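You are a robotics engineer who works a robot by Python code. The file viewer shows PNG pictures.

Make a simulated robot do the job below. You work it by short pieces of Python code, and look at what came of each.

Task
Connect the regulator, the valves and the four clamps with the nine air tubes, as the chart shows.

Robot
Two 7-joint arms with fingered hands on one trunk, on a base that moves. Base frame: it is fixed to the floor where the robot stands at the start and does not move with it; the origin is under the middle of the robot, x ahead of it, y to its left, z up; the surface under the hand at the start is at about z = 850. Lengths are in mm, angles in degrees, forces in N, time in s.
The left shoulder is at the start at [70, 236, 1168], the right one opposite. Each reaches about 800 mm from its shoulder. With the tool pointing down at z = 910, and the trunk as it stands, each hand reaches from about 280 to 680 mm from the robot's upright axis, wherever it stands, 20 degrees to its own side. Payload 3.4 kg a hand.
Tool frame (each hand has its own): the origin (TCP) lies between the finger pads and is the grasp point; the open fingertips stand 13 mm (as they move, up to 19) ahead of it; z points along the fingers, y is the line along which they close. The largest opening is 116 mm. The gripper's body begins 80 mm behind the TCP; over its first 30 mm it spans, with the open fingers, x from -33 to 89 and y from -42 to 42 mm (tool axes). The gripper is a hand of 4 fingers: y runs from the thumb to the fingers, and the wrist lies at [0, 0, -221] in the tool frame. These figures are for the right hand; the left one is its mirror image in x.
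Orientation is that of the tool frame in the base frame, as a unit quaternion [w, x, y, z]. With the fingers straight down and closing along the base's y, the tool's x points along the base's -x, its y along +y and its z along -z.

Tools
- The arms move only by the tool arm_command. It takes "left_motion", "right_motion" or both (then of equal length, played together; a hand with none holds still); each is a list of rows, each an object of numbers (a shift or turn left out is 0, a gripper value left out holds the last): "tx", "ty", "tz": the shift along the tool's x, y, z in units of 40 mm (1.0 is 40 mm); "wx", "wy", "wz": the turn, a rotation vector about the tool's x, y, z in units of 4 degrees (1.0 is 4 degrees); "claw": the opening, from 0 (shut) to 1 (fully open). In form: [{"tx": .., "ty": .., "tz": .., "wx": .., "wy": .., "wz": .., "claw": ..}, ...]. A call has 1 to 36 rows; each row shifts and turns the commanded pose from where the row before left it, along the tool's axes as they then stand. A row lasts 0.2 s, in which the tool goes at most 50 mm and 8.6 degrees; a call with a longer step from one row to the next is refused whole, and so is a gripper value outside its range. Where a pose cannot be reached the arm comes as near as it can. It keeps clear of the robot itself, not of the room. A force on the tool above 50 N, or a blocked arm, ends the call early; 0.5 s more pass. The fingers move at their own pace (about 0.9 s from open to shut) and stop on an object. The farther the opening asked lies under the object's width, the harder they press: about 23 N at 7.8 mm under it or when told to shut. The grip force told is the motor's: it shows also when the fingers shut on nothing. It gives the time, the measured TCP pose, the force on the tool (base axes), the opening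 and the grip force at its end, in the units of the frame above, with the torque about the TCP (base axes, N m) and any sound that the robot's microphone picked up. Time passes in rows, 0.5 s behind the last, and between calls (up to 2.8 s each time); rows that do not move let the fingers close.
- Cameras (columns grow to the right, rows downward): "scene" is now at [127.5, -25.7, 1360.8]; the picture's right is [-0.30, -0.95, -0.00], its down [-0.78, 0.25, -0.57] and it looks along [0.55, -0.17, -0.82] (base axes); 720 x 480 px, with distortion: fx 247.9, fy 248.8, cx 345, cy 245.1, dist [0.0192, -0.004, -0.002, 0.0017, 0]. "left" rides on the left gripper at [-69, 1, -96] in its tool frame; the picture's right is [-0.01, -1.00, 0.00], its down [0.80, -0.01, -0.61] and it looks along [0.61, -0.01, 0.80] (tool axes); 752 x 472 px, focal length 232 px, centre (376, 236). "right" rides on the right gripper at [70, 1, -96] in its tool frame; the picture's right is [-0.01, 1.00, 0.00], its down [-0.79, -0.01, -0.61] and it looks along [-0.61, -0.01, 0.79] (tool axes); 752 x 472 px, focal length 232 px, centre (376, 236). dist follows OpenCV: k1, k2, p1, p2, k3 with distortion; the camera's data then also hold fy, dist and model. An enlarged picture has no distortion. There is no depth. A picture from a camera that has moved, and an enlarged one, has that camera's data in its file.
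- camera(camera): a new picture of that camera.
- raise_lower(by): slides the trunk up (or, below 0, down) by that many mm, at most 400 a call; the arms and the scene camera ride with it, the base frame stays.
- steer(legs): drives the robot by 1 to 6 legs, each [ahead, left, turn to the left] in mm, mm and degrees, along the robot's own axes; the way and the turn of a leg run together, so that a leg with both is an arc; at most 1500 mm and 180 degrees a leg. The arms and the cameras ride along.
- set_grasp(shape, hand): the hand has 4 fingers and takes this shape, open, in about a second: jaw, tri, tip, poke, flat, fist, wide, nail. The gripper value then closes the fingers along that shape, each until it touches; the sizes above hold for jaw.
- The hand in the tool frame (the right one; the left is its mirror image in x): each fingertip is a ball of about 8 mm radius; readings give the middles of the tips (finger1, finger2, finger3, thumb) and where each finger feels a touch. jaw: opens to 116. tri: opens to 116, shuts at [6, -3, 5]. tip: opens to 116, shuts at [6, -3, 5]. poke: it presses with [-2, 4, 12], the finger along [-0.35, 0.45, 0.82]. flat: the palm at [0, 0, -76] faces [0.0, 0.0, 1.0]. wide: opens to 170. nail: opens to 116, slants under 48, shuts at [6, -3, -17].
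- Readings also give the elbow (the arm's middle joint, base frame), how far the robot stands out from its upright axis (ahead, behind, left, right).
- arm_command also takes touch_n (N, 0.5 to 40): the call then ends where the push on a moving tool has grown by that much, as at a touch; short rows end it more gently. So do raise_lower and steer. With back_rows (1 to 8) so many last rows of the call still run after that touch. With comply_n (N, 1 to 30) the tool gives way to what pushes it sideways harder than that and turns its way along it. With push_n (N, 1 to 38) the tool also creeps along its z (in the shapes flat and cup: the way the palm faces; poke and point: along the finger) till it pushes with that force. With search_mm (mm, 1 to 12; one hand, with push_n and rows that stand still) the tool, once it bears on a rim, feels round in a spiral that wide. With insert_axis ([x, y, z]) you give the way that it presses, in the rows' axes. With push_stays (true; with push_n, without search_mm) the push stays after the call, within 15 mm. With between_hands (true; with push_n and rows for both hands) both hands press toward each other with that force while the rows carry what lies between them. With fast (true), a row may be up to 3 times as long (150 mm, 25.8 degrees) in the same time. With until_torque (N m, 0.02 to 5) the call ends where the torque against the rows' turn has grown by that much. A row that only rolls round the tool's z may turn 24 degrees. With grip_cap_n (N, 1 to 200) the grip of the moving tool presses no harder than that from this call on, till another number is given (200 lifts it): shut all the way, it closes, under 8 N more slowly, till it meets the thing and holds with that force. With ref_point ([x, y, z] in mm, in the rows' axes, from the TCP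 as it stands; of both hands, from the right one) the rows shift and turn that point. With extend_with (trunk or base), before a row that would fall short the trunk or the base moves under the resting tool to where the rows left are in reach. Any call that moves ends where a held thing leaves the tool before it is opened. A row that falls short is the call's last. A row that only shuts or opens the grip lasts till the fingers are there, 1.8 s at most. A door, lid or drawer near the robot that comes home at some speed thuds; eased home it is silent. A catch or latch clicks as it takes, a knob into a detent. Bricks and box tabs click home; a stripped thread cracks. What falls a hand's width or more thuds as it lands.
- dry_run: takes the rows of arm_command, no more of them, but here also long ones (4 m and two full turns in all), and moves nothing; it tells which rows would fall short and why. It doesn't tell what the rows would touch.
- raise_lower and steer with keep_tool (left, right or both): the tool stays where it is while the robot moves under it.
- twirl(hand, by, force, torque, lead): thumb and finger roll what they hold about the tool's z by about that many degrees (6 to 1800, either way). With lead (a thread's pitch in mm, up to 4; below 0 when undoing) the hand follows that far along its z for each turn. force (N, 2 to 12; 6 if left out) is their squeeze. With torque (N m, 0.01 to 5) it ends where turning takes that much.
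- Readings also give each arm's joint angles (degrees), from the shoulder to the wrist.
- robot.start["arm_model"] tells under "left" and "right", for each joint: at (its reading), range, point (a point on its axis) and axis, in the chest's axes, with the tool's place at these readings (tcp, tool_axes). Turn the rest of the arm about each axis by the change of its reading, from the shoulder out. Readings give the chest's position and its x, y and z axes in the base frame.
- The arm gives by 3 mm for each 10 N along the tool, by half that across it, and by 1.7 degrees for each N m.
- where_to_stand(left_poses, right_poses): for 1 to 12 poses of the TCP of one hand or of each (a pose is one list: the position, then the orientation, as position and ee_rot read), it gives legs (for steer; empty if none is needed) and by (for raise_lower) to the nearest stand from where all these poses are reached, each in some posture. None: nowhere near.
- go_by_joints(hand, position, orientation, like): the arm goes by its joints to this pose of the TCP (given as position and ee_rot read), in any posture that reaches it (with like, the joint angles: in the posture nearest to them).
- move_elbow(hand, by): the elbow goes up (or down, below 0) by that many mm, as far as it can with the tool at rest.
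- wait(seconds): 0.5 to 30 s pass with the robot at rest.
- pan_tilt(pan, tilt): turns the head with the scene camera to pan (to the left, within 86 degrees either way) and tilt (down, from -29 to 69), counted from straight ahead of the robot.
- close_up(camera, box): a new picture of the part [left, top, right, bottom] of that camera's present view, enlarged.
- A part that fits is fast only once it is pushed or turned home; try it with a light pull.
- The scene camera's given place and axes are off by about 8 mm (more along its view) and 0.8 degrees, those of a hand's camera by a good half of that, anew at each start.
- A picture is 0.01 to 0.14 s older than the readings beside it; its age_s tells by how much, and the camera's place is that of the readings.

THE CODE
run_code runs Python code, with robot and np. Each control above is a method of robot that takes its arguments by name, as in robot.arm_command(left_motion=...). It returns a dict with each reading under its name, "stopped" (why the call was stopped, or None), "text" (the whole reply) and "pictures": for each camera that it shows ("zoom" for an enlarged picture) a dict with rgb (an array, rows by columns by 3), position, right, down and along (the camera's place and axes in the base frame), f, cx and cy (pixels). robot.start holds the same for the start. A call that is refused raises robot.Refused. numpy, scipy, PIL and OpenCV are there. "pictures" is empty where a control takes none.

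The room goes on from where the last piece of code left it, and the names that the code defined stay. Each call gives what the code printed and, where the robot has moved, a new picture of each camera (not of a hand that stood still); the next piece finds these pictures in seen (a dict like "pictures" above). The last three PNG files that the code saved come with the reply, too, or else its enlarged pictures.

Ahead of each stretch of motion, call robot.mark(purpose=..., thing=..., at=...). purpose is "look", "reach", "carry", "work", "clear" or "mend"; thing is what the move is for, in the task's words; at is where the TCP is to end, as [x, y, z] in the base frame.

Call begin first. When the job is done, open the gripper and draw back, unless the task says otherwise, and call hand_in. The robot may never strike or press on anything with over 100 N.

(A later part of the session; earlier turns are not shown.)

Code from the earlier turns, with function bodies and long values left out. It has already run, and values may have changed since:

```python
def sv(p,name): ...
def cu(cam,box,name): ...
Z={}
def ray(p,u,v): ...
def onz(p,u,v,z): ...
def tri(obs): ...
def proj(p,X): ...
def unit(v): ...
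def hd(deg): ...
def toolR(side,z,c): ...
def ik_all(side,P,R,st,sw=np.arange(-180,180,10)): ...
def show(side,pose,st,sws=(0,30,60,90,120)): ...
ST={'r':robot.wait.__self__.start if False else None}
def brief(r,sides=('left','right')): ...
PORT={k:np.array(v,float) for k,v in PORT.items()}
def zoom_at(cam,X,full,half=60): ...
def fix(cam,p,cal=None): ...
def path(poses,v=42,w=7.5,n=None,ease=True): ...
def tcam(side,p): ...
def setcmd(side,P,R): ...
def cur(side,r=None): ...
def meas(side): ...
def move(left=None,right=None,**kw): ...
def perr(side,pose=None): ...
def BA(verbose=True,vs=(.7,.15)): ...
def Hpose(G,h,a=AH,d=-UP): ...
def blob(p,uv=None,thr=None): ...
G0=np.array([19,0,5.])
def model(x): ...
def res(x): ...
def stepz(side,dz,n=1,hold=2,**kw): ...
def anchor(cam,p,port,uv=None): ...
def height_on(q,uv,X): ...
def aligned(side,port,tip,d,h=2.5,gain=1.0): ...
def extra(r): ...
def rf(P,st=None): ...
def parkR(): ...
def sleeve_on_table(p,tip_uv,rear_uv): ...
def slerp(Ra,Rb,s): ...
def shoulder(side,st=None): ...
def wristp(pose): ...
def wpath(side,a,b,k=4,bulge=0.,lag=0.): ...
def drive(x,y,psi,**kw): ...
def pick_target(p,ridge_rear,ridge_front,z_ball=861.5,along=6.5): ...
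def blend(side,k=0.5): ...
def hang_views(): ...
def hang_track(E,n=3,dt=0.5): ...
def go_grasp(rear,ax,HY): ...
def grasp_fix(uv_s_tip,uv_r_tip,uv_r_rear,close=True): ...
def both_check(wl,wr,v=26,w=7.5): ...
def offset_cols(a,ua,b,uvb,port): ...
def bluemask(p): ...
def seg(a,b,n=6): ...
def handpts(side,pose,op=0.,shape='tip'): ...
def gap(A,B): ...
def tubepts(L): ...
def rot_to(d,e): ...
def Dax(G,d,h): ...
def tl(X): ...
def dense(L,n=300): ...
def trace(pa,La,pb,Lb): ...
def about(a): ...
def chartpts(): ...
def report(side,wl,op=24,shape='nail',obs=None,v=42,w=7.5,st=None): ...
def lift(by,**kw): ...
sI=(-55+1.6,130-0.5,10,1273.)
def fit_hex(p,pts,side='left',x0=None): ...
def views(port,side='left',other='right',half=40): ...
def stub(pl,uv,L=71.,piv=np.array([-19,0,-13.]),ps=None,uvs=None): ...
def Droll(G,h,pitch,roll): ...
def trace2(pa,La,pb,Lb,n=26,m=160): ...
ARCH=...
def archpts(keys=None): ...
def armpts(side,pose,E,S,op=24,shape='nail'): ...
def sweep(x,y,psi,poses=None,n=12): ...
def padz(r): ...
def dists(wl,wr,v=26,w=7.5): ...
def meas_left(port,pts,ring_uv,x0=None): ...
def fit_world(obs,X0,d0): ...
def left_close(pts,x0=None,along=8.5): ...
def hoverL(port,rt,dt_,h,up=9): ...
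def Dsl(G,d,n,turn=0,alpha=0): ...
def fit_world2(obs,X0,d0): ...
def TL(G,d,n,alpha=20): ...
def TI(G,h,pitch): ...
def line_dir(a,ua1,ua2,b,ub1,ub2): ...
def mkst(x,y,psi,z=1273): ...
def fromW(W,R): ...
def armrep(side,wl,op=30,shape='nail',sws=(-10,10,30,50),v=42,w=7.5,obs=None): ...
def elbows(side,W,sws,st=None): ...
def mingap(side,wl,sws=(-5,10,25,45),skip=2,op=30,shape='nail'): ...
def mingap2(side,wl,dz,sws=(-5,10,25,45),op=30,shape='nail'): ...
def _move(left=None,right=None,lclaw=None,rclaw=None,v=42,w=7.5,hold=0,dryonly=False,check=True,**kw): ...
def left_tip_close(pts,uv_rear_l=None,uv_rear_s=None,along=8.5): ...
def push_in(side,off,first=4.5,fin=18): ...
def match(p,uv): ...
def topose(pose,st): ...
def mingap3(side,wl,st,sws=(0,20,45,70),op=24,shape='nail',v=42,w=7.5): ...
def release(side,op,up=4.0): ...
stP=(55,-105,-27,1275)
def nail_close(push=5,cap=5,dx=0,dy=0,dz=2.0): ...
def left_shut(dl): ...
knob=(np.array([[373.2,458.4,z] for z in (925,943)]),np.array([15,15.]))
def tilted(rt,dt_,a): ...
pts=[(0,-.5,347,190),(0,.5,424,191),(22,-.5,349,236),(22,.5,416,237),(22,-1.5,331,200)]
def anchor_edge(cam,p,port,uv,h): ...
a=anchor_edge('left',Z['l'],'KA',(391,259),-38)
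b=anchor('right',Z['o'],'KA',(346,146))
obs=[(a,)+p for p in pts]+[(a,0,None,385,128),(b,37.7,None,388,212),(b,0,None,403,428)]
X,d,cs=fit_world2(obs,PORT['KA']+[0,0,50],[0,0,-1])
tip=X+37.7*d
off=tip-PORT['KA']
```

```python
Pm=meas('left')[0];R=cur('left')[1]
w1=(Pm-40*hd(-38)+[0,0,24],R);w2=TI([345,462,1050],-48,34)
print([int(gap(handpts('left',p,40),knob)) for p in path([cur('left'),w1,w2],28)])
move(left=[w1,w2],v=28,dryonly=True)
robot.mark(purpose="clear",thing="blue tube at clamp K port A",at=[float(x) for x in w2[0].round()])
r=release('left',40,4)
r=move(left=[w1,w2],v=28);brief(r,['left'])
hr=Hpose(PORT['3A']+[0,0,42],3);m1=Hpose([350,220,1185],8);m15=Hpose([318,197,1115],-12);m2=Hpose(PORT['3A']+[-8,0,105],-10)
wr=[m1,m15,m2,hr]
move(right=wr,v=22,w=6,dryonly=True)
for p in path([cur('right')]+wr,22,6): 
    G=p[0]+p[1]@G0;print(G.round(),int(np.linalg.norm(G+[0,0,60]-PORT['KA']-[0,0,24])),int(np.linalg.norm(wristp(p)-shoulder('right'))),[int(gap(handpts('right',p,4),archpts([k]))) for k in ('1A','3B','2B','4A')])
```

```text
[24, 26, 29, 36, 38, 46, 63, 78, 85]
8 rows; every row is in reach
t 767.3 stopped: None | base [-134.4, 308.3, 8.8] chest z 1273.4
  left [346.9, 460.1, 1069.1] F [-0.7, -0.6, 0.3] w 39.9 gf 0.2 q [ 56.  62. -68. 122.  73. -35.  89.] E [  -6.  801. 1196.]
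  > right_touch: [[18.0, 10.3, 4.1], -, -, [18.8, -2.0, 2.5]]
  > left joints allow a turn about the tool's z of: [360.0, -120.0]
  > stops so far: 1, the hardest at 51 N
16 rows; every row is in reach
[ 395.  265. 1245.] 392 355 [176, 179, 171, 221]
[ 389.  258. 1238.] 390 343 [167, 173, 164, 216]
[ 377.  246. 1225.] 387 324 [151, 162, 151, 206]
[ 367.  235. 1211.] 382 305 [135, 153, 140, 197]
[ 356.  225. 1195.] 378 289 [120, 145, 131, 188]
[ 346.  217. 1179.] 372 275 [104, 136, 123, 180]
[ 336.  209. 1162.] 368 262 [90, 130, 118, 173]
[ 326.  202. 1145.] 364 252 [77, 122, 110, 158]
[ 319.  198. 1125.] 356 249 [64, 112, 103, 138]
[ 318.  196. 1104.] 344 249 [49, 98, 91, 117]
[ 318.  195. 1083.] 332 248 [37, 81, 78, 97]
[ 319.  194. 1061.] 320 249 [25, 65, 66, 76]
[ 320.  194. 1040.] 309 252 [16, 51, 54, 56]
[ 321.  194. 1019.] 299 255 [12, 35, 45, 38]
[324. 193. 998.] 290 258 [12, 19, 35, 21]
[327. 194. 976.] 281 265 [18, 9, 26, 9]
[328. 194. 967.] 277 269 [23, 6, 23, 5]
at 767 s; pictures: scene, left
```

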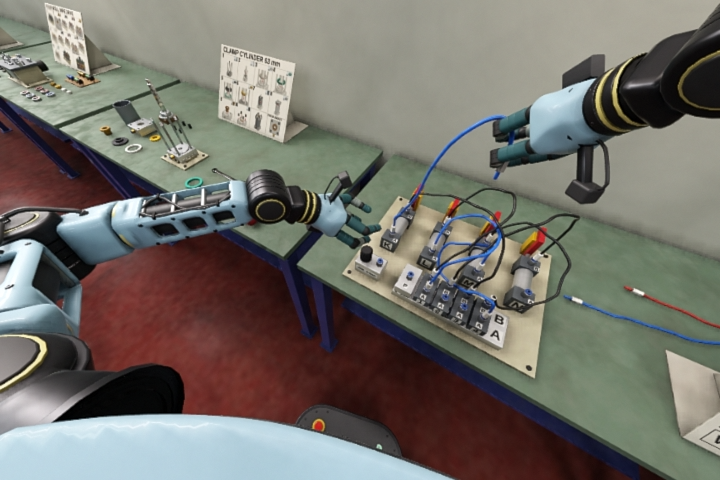

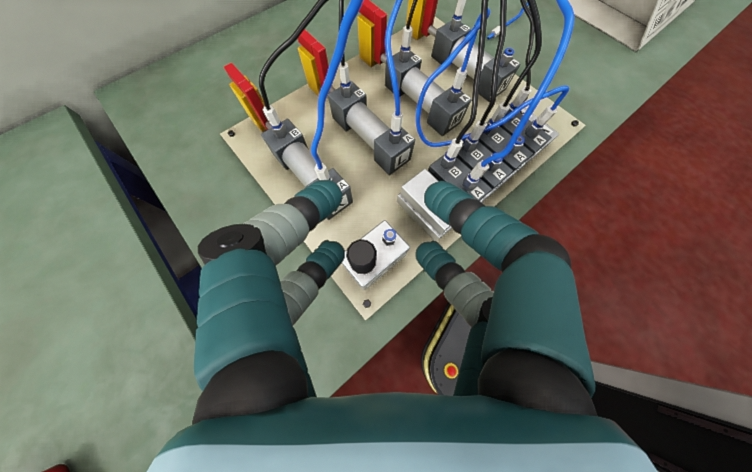

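```python
robot.mark(purpose="carry",thing="blue tube, to valve 3 port A",at=[float(x) for x in hr[0].round()])
r=move(right=wr,v=21,w=6,hold=2);brief(r,['right']);perr('right')
Z['r']=cu('right',[316,100,446,230],'a.png')
fl=robot.camera(camera='left')['pictures']['left'];Z['o']=zoom_at('left',PORT['3A']+[0,0,20],fl,34);sv(Z['o'],'b.png');sv(fl,'c.png')
```

```text
t 771.9 stopped: None | base [-134.4, 308.3, 8.8] chest z 1273.4
  right [341.4, 197.1, 985.7] F [-0.6, -0.5, 0.4] w 5.3 gf 22.8 q [  79.   58. -107.  136.   23.  -78.    8.] E [ 165. -104. 1236.]
  > right_touch: [[18.6, 10.2, 4.2], -, -, [17.3, -2.5, 3.7]]
  > right joints allow a turn about the tool's z of: [250.0, -200.0]
  > stops so far: 1, the hardest at 51 N
  err right [2.2 2.6 2.3] [ 0.  -0.2 -0.2]
at 772 s; pictures: scene, right, a.png, b.png, c.png
```

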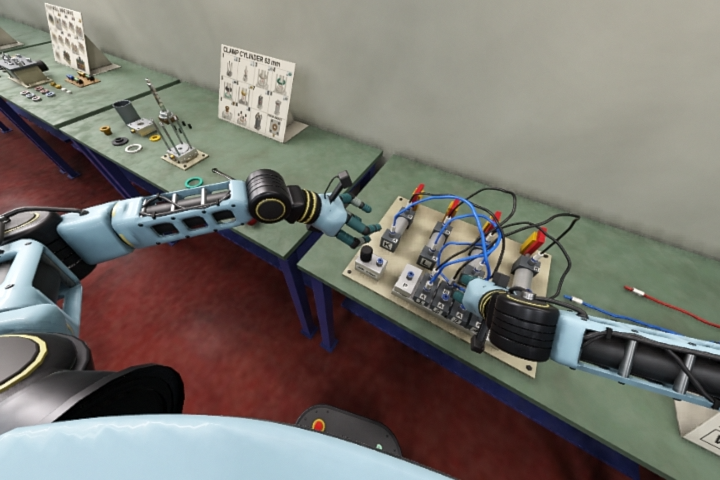

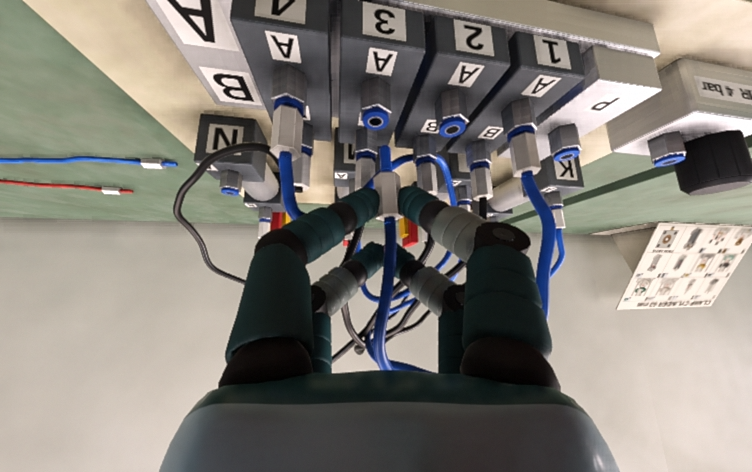

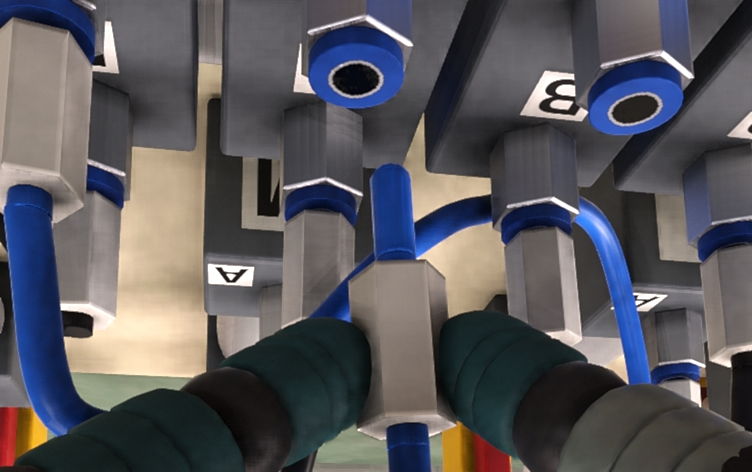

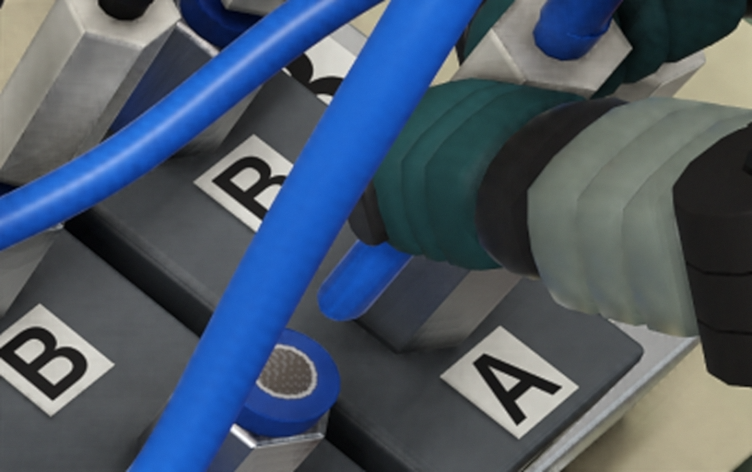

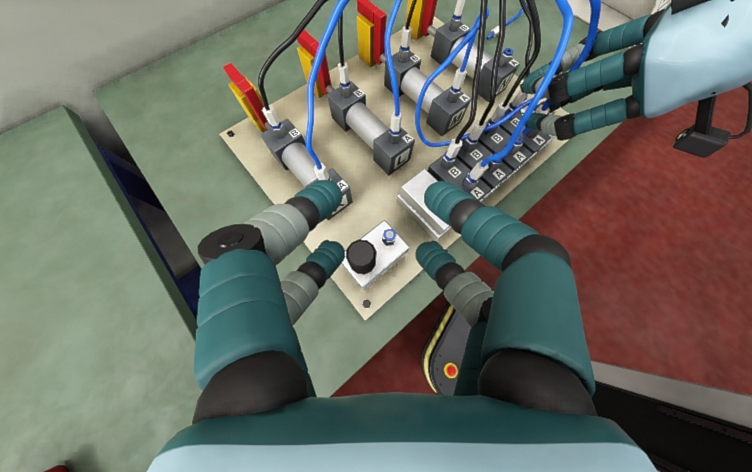

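```python
a=anchor('right',Z['r'],'3A',(356,79));b=anchor('left',Z['o'],'3A',(284,371))
tip,e=tri([(a,391,173),(b,341,300)]);print(tip-PORT['3A'],e)
rear,e=tri([(a,407,430),(b,562,40)]);print(rear-PORT['3A'],e,unit(tip-rear),np.linalg.norm(tip-rear))
```

```text
[ 0.07  4.82 15.39] [0.27, 0.27]
[ 0.01  6.59 53.66] [0.05, 0.05] [ 0.   -0.05 -1.  ] 38.31537110481302
at 772 s; pictures: none, as the robot has not moved
```

```python
off=np.array([0.1,5.1,15.4])
robot.mark(purpose="work",thing="blue tube, into valve 3 port A",at=[float(x) for x in (cur('right')[0]-off-[0,0,14]).round()])
r=push_in('right',off);print(r.get('right_touch'))
Z['r']=cu('right',[336,135,426,205],'a.png')
fl=robot.camera(camera='left')['pictures']['left'];sv(fl,'c.png')
```

```text
enter None [339.1, 191.7, 965.1] [-0.3, -1.0, 5.5] []
 home stopped in row 8 (righ [340.8, 191.9, 954.5] [1.3, 1.4, 5.7] hand depth 13.5 gf 23.0 ['heard: snap']
[[19.3, 8.7, 4.2], None, None, [18.5, -3.0, 2.5]]
at 777 s; pictures: scene, right, a.png, c.png
```

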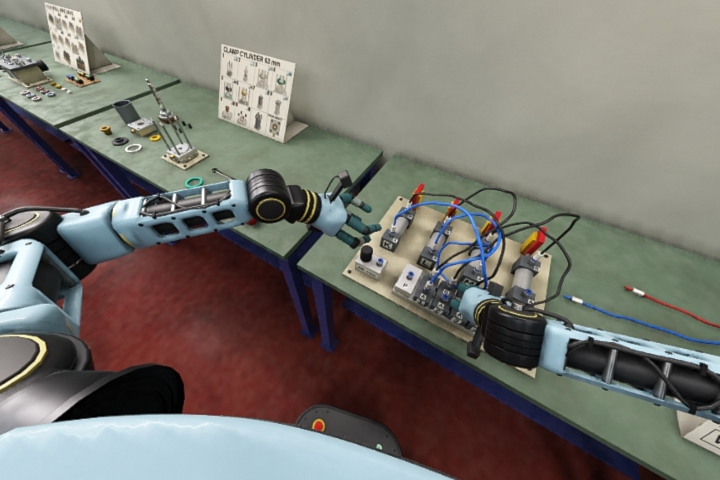

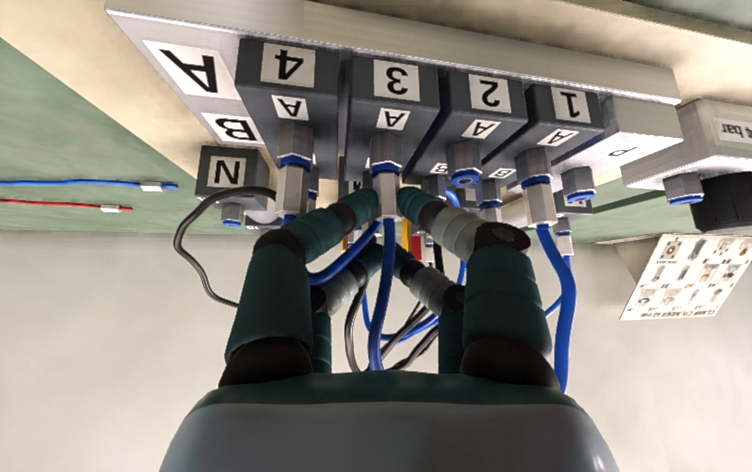

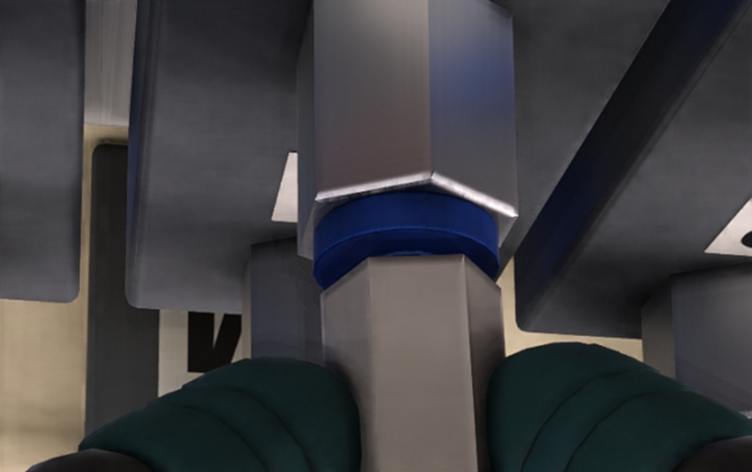

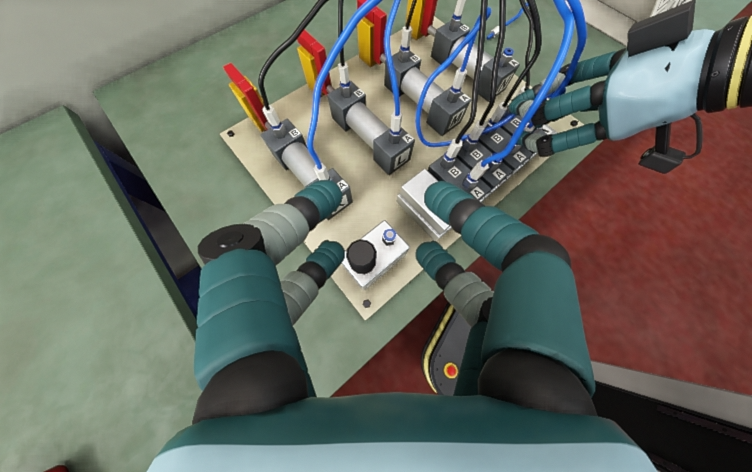

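```python
Pm=meas('right')[0];R=cur('right')[1]
w1=(Pm-30*R[:,2],R);w2=Hpose([297,190,1012],-4,a=62);w3=Hpose([305,135,1125],10,a=66)
move(right=[w1,w2,w3],v=22,w=6,dryonly=True)
robot.mark(purpose="clear",thing="blue tube at valve 3 port A",at=[float(x) for x in w3[0].round()])
r=release('right',22,1.5)
r=move(right=[w1,w2,w3],v=22,w=6);brief(r,['right'])
fl=robot.camera(camera='left')['pictures']['left'];sv(fl,'a.png')
Z['s']=cu('scene',[370,170,590,350],'b.png')
```

```text
11 rows; every row is in reach
t 780.9 stopped: None | base [-134.4, 308.3, 8.8] chest z 1272.7
  right [318.2, 138.1, 1136.0] F [0.2, 0.3, -0.2] w 21.5 gf 0.0 q [ 96.  75. -81. 137.  81. -87. -30.] E [ 107. -154. 1288.]
  > right joints allow a turn about the tool's z of: [200.0, -140.0]
  > stops so far: 1, the hardest at 51 N
at 781 s; pictures: scene, right, a.png, b.png
```

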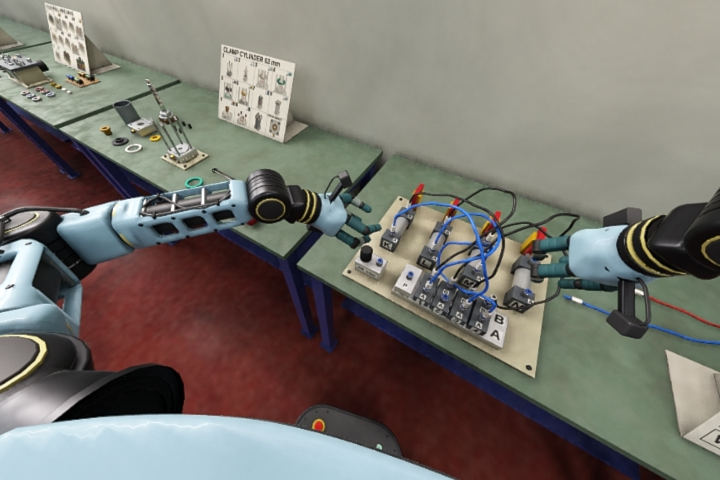

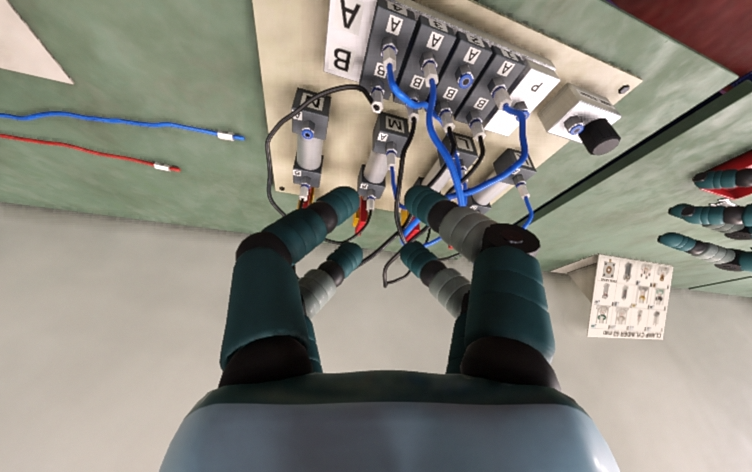

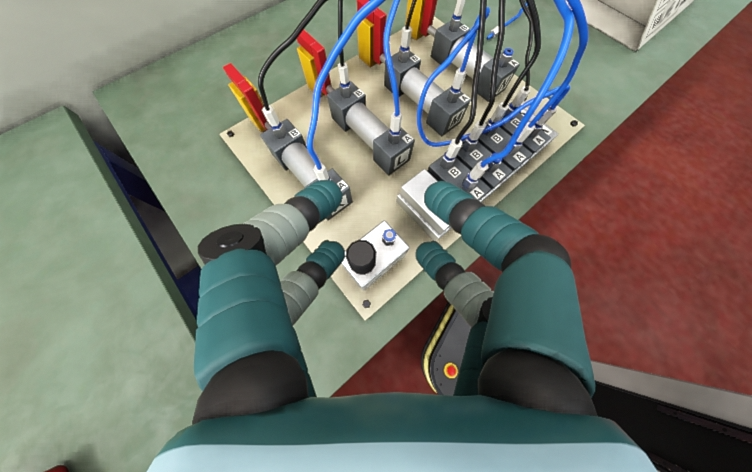

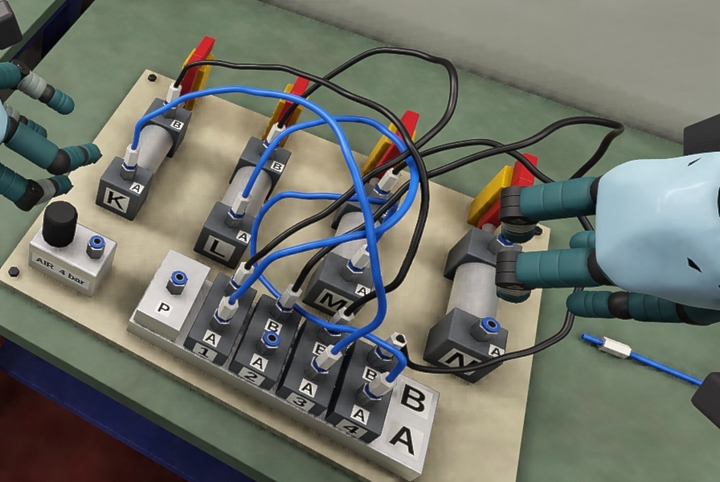

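```python
import inspect
names=['cu','sv','zoom_at','fix','tcam','ray','onz','onplane','tri','proj','anchor','anchor_edge','line_dir','aligned','push_in','release','height_on','hang_track','pick_target','nail_close','go_grasp','grasp_fix','both_check','dists','Dpick','Dins','TI','TL','GL','tilted','Hpose','hoverL','GP','G0','parkR','asif','topose','fromW','path','move','drive','lift','sweep','mingap3','elbows','handpts','armpts','gap','archpts','fit_hex','fit_world2','meas_left','left_tip_close','left_shut','trace2','plan_joint','gbj','cur','meas','blend','perr','stand_now','shoulder','wristp','upd','brief','extra']
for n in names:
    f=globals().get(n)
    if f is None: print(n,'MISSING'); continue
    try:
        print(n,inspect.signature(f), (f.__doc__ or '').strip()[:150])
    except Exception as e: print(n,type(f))
print(PORT)
print({k:(np.array(v).round().tolist()) for k,v in ARCH.items()})
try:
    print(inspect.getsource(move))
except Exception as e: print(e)
```

```text
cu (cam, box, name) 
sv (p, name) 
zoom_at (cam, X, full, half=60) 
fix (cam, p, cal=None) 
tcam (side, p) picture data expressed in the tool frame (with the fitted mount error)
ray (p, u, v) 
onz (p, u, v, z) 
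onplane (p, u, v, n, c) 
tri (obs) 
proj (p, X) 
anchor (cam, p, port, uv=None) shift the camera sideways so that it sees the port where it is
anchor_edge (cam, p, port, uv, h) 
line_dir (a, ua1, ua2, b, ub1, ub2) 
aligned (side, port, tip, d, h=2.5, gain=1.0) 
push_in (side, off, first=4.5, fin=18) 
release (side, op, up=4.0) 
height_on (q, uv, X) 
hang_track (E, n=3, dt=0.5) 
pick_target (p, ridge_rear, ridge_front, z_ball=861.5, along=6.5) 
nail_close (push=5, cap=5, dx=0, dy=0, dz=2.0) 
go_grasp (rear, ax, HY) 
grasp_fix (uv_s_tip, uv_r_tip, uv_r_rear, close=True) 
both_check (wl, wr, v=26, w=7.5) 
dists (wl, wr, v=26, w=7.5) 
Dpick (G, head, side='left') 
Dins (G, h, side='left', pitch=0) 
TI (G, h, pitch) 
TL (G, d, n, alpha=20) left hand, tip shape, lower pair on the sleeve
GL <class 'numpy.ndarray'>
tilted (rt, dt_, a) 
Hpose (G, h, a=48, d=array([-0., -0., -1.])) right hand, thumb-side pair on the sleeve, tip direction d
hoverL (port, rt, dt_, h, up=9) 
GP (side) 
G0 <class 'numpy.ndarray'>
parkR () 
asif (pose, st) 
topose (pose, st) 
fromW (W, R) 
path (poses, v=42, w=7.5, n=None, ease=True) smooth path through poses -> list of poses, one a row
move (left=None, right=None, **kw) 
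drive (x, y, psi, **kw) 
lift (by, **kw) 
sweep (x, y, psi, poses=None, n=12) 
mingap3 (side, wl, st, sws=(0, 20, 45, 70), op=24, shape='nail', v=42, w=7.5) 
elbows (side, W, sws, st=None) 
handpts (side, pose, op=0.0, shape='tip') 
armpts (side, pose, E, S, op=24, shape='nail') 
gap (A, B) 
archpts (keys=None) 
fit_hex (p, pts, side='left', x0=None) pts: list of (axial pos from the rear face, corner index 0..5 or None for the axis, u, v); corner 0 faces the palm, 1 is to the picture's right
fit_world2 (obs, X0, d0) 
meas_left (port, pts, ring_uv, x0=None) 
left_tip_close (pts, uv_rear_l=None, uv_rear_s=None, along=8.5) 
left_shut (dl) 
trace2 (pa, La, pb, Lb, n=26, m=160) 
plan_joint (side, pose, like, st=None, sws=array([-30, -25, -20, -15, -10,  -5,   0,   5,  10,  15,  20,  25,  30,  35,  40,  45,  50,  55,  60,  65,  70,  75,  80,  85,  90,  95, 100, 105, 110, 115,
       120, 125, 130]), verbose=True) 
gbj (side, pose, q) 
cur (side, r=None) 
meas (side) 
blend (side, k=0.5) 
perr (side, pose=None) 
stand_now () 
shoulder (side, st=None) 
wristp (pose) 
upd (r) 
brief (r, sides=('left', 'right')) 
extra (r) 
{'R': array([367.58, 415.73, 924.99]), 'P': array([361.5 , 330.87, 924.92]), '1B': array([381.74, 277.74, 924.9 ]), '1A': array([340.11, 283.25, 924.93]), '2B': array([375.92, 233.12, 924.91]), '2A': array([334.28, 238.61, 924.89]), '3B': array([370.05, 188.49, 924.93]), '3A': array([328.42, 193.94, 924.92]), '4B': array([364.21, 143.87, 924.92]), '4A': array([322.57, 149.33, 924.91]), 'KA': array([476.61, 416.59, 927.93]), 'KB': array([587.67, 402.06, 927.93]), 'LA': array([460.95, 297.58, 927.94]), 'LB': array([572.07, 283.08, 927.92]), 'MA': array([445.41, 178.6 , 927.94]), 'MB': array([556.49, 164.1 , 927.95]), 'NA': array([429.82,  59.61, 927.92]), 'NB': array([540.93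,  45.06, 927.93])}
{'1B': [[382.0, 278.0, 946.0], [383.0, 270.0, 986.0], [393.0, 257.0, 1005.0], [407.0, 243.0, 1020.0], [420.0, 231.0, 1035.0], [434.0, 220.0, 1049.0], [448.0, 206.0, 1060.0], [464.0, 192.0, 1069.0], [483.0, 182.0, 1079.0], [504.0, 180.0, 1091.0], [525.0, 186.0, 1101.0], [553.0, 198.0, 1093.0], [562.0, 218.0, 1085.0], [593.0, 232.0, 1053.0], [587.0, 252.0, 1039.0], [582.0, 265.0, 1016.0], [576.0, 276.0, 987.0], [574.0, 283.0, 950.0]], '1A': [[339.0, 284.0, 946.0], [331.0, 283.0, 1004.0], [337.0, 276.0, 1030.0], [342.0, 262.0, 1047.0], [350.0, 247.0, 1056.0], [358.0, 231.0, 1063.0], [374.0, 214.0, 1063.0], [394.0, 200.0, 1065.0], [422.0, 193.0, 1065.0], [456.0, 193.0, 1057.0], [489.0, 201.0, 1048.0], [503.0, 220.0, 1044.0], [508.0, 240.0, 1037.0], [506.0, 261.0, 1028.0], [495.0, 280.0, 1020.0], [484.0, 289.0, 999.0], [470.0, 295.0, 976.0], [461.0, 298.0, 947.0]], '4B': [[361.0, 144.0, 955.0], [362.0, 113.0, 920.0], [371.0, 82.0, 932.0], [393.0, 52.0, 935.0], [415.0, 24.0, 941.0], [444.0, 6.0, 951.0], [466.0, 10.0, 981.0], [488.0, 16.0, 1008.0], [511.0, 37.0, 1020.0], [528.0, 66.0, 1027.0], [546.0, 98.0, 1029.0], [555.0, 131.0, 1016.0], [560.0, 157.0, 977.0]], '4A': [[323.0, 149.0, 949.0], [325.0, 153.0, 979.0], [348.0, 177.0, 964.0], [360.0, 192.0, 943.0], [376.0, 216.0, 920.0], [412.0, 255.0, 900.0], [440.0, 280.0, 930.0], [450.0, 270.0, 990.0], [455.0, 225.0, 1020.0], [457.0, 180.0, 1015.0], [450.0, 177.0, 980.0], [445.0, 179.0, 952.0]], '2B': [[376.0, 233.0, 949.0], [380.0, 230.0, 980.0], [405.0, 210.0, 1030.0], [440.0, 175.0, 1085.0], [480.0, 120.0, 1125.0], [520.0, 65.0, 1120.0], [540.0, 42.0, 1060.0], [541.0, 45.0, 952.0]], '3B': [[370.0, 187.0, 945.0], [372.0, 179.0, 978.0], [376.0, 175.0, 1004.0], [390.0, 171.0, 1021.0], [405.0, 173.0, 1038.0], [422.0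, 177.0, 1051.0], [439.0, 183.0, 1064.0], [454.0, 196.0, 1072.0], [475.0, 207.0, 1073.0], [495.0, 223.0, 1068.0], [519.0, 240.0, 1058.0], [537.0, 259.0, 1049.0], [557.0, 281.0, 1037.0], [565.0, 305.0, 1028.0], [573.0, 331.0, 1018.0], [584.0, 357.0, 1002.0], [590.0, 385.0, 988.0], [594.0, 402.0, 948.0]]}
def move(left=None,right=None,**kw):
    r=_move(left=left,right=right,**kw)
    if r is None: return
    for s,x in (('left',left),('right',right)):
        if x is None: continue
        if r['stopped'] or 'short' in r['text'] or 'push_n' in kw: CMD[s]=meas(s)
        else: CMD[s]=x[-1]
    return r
at 781 s; pictures: none, as the robot has not moved
```

```python
p=cu('scene',[100,60,620,420],'s.png')
```

```text
at 781 s; pictures: s.png
```

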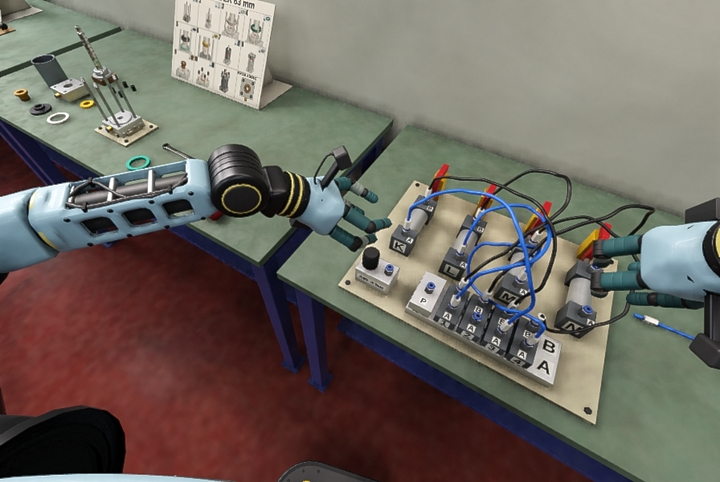

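```python
Z['s1']=cu('scene',[370,150,590,370],'a.png')
Z['s2']=cu('scene',[540,240,640,330],'b.png')
Z['r1']=robot.camera(camera='right')['pictures']['right'];sv(Z['r1'],'c.png')
brief(ST['r'])
```

```text
t 780.9 stopped: None | base [-134.4, 308.3, 8.8] chest z 1272.7
  left [347.6, 458.5, 1069.6] F [0.5, 0.7, 0.4] w 39.9 gf 0.1 q [ 56.  62. -68. 121.  74. -35.  89.] E [  -3.  799. 1200.]
  right [318.2, 138.1, 1136.0] F [0.2, 0.3, -0.2] w 21.5 gf 0.0 q [ 96.  75. -81. 137.  81. -87. -30.] E [ 107. -154. 1288.]
  > right joints allow a turn about the tool's z of: [200.0, -140.0]
  > stops so far: 1, the hardest at 51 N
at 781 s; pictures: a.png, b.png, c.png
```

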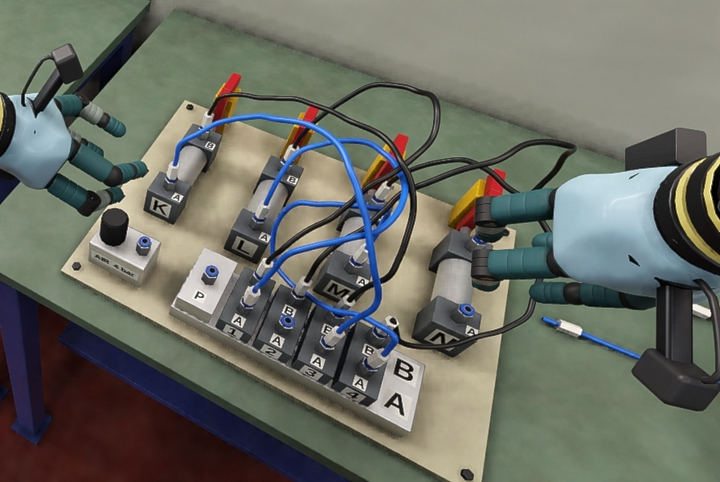

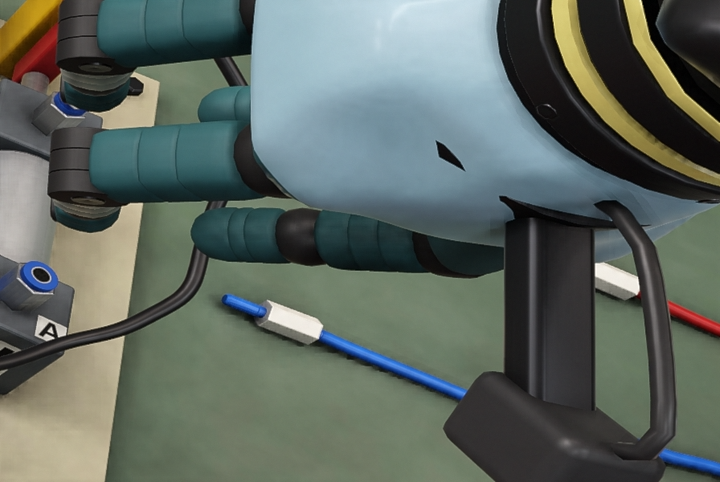

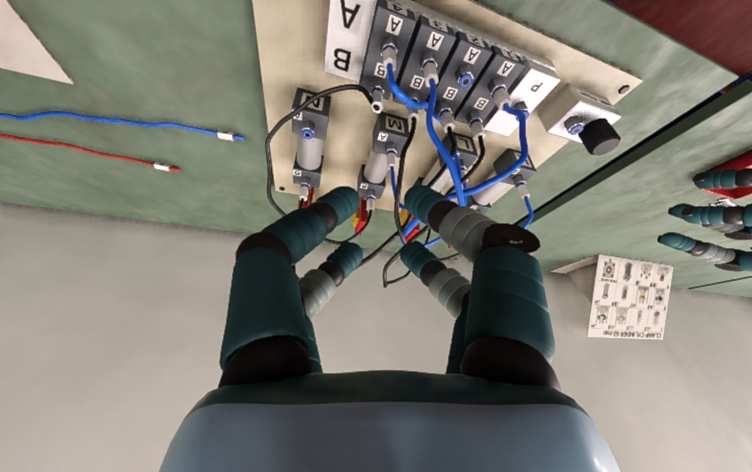

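```python
Z['r2']=cu('right',[330,20,590,260],'a.png')
Z['r3']=cu('right',[340,70,420,125],'b.png')
Z['s3']=cu('scene',[470,230,520,270],'c.png')
```

```text
at 781 s; pictures: a.png, b.png, c.png
```

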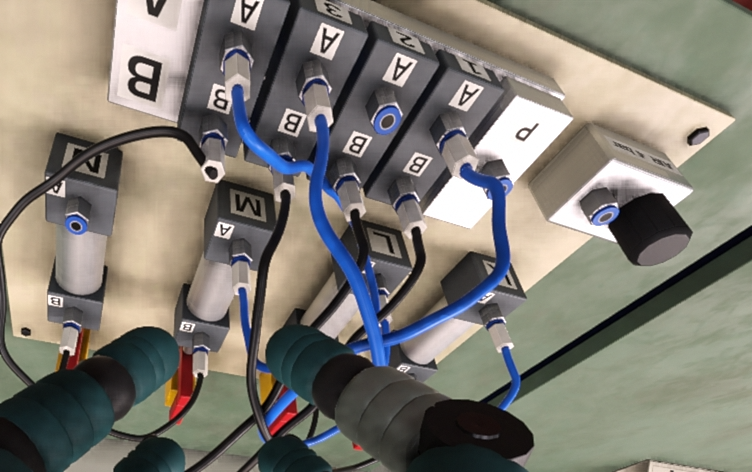

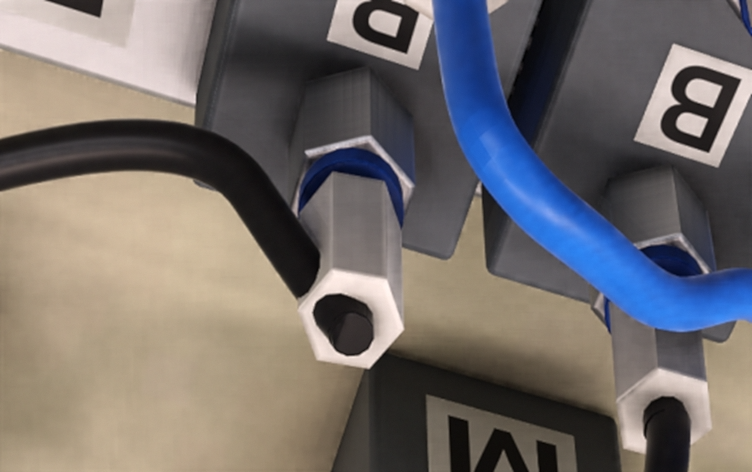

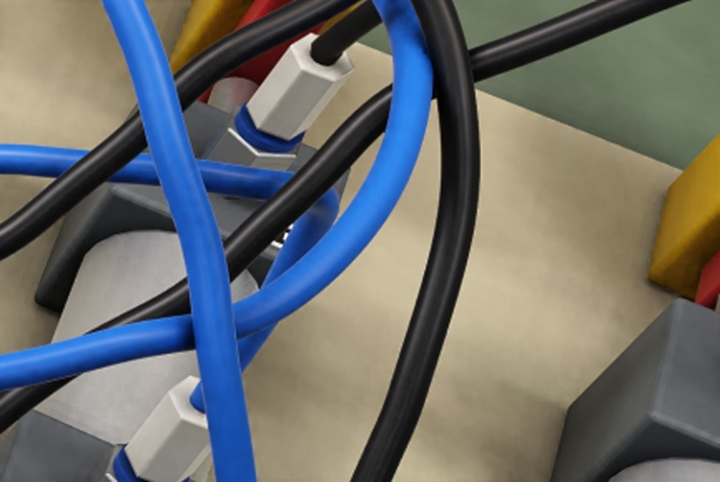

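```python
pa=fix('scene',Z['s1']);pb=fix('right',Z['r2'])
La=[(322,116),(320,150),(318,190),(328,235),(350,270),(366,305),(378,350)]
Lb=[(333,335),(350,322),(375,308),(380,295),(374,265),(368,230),(358,190),(345,155),(322,130),(290,118),(255,116),(220,124),(190,138),(178,152),(175,167)]
for uv in dense(La,9):
    B=dense(Lb,200);o=min((tri([(pb,*uv),(pa,*b)])[1][0],i) for i,b in enumerate(B));print(np.round(uv),np.round(B[o[1]]),tri([(pb,*uv),(pa,*B[o[1]])]))
# 1A
La=[(465,170),(495,190),(502,235),(495,275),(455,312),(400,337)]
Lb=[(255,290),(270,270),(285,252),(320,243),(355,238),(385,225),(403,200),(400,175),(380,150),(340,141),(300,148),(280,175),(262,208)]
for uv in dense(La,7):
    B=dense(Lb,200);o=min((tri([(pb,*uv),(pa,*b)])[1][0],i) for i,b in enumerate(B));print(np.round(uv),np.round(B[o[1]]),tri([(pb,*uv),(pa,*B[o[1]])]))
q=fix('scene',Z['s2'])
for uv,z in (((224,299),856),((266,309),862),((320,328),862),((450,393),854),((720,467),854),((637,285),862),((720,322),854)): print(onz(q,*uv,z).round(1))
q=fix('right',Z['r1'])
for uv in ((244,138),(232,137),(218,135),(150,127),(60,114),(0,116),(180,170),(153,165),(0,137)): print(uv,onz(q,*uv,856).round(1))
```

```text
[322. 116.] [336. 332.] (array([328.32, 194.35, 945.06]), [0.22, 0.22])
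[320. 147.] [350. 322.] (array([330.12, 191.1 , 969.17]), [0.24, 0.24])
[319. 178.] [368. 312.] (array([328.37, 186.04, 998.28]), [0.04, 0.04])
[322. 208.] [377. 302.] (array([ 329.54,  185.77, 1017.39]), [0.41, 0.41])
[330. 238.] [379. 288.] (array([ 335.92,  190.26, 1028.81]), [0.16, 0.16])
[346. 264.] [376. 276.] (array([ 339.46,  197.69, 1039.98]), [0.27, 0.27])
[360. 291.] [374. 264.] (array([ 344.12,  204.59, 1050.2 ]), [0.04, 0.04])
[370. 320.] [371. 249.] (array([ 351.49,  211.38, 1059.29]), [0.02, 0.02])
[378. 350.] [369. 233.] (array([ 361.39,  218.5 , 1067.63]), [0.24, 0.24])
[465. 170.] [255. 290.] (array([340.4 , 282.91, 948.83]), [0.02, 0.02])
[496. 193.] [262. 281.] (array([331.34, 283.38, 982.89]), [0.13, 0.13])
[502. 232.] [273. 266.] (array([ 334.5 ,  280.69, 1008.31]), [0.29, 0.29])
[496. 271.] [286. 252.] (array([ 341.2 ,  275.81, 1028.58]), [0.25, 0.25])
[469. 299.] [313. 245.] (array([ 344.  ,  257.8 , 1047.25]), [0.23, 0.23])
[436. 321.] [336. 241.] (array([ 348.51,  241.55, 1058.21]), [0.2, 0.2])
[400. 337.] [356. 238.] (array([ 355.42,  227.06, 1063.31]), [0.18, 0.18])
[512.3 -64.4 856. ]
[509.8 -79.  862. ]
[ 509.5 -102.6  862. ]
[ 503.8 -162.6  854. ]
[ 514.6 -273.1  854. ]
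[ 603.9 -252.7  862. ]
[ 604.9 -294.1  854. ]
(244, 138) [511.7 -64.1 856. ]
(232, 137) [512.8 -83.8 856. ]
(218, 135) [ 512.4 -105.7  856. ]
(150, 127) [ 513.6 -209.3  856. ]
(60, 114) [ 510.4 -331.7  856. ]
(0, 116) [ 529.2 -427.5  856. ]
(180, 170) [ 612.4 -215.6  856. ]
(153, 165) [ 605.9 -260.   856. ]
(0, 137) [ 575.7 -475.   856. ]
at 781 s; pictures: none, as the robot has not moved
```

```python
ARCH['3A']=[(328,194,945),(330,191,969),(328,186,998),(330,186,1017),(336,190,1029),(339,198,1040),(344,205,1050),(351,211,1059),(361,218,1068),(385,245,1090),(410,285,1100),(435,330,1090),(455,375,1055),(470,405,1000),(476,416,950)]
ARCH['3A']=np.array(ARCH['3A'],float)
for X in ARCH['3A']: print(np.round(proj(pa,X)),end=' ')
print()
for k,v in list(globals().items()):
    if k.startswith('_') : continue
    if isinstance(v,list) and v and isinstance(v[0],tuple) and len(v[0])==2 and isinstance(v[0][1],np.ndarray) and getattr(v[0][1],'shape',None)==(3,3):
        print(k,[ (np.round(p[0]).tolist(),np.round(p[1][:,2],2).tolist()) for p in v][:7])
print(stP,sI,G if 'G' in globals() else None)
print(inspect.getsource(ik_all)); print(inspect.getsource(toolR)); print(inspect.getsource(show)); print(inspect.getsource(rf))
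```

```text
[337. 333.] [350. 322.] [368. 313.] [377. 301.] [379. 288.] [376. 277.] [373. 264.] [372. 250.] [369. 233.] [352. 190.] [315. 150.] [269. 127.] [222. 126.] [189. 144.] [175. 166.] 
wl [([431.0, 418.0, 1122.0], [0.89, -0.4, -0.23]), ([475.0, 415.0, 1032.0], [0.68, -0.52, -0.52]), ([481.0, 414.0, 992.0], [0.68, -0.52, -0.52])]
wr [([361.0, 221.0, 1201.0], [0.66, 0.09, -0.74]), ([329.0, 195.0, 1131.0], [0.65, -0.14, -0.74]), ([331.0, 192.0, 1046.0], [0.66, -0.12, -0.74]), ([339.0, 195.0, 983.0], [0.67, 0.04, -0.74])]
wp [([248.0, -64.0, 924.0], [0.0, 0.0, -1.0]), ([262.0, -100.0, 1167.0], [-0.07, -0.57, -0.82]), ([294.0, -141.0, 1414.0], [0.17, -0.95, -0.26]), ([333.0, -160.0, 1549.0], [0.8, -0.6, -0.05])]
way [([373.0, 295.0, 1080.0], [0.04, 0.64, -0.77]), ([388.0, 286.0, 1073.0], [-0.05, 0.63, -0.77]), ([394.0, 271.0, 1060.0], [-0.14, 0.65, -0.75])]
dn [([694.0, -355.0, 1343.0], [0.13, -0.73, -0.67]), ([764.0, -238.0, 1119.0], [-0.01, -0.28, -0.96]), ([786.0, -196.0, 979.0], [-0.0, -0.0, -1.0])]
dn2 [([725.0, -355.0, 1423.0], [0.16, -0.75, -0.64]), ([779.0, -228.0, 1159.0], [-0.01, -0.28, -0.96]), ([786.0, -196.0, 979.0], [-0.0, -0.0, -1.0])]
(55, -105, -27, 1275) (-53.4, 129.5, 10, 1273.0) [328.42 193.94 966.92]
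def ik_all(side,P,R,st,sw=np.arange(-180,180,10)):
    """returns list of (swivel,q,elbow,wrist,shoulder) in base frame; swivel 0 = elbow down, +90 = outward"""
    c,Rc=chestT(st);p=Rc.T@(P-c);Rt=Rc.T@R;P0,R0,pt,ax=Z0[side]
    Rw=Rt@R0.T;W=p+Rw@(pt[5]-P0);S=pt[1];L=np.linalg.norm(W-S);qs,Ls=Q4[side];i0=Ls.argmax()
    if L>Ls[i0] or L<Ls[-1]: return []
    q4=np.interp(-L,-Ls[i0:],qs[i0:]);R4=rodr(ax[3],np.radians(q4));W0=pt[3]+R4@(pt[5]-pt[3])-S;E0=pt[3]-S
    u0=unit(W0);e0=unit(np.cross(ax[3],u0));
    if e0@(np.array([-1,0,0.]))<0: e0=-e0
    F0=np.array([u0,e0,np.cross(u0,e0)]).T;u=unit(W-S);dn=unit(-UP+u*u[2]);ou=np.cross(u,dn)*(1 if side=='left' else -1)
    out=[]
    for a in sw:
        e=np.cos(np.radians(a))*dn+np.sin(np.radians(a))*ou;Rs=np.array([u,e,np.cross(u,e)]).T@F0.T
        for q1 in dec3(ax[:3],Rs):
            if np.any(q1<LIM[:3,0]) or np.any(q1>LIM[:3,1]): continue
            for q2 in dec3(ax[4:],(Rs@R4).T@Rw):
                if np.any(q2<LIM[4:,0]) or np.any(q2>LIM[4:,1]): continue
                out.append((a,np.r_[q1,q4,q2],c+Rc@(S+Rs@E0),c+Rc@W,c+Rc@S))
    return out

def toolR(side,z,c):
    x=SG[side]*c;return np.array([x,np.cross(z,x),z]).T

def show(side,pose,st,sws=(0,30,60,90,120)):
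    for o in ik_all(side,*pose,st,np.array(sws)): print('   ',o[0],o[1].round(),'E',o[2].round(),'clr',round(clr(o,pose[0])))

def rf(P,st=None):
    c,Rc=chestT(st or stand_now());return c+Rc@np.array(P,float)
at 781 s; pictures: none, as the robot has not moved
```

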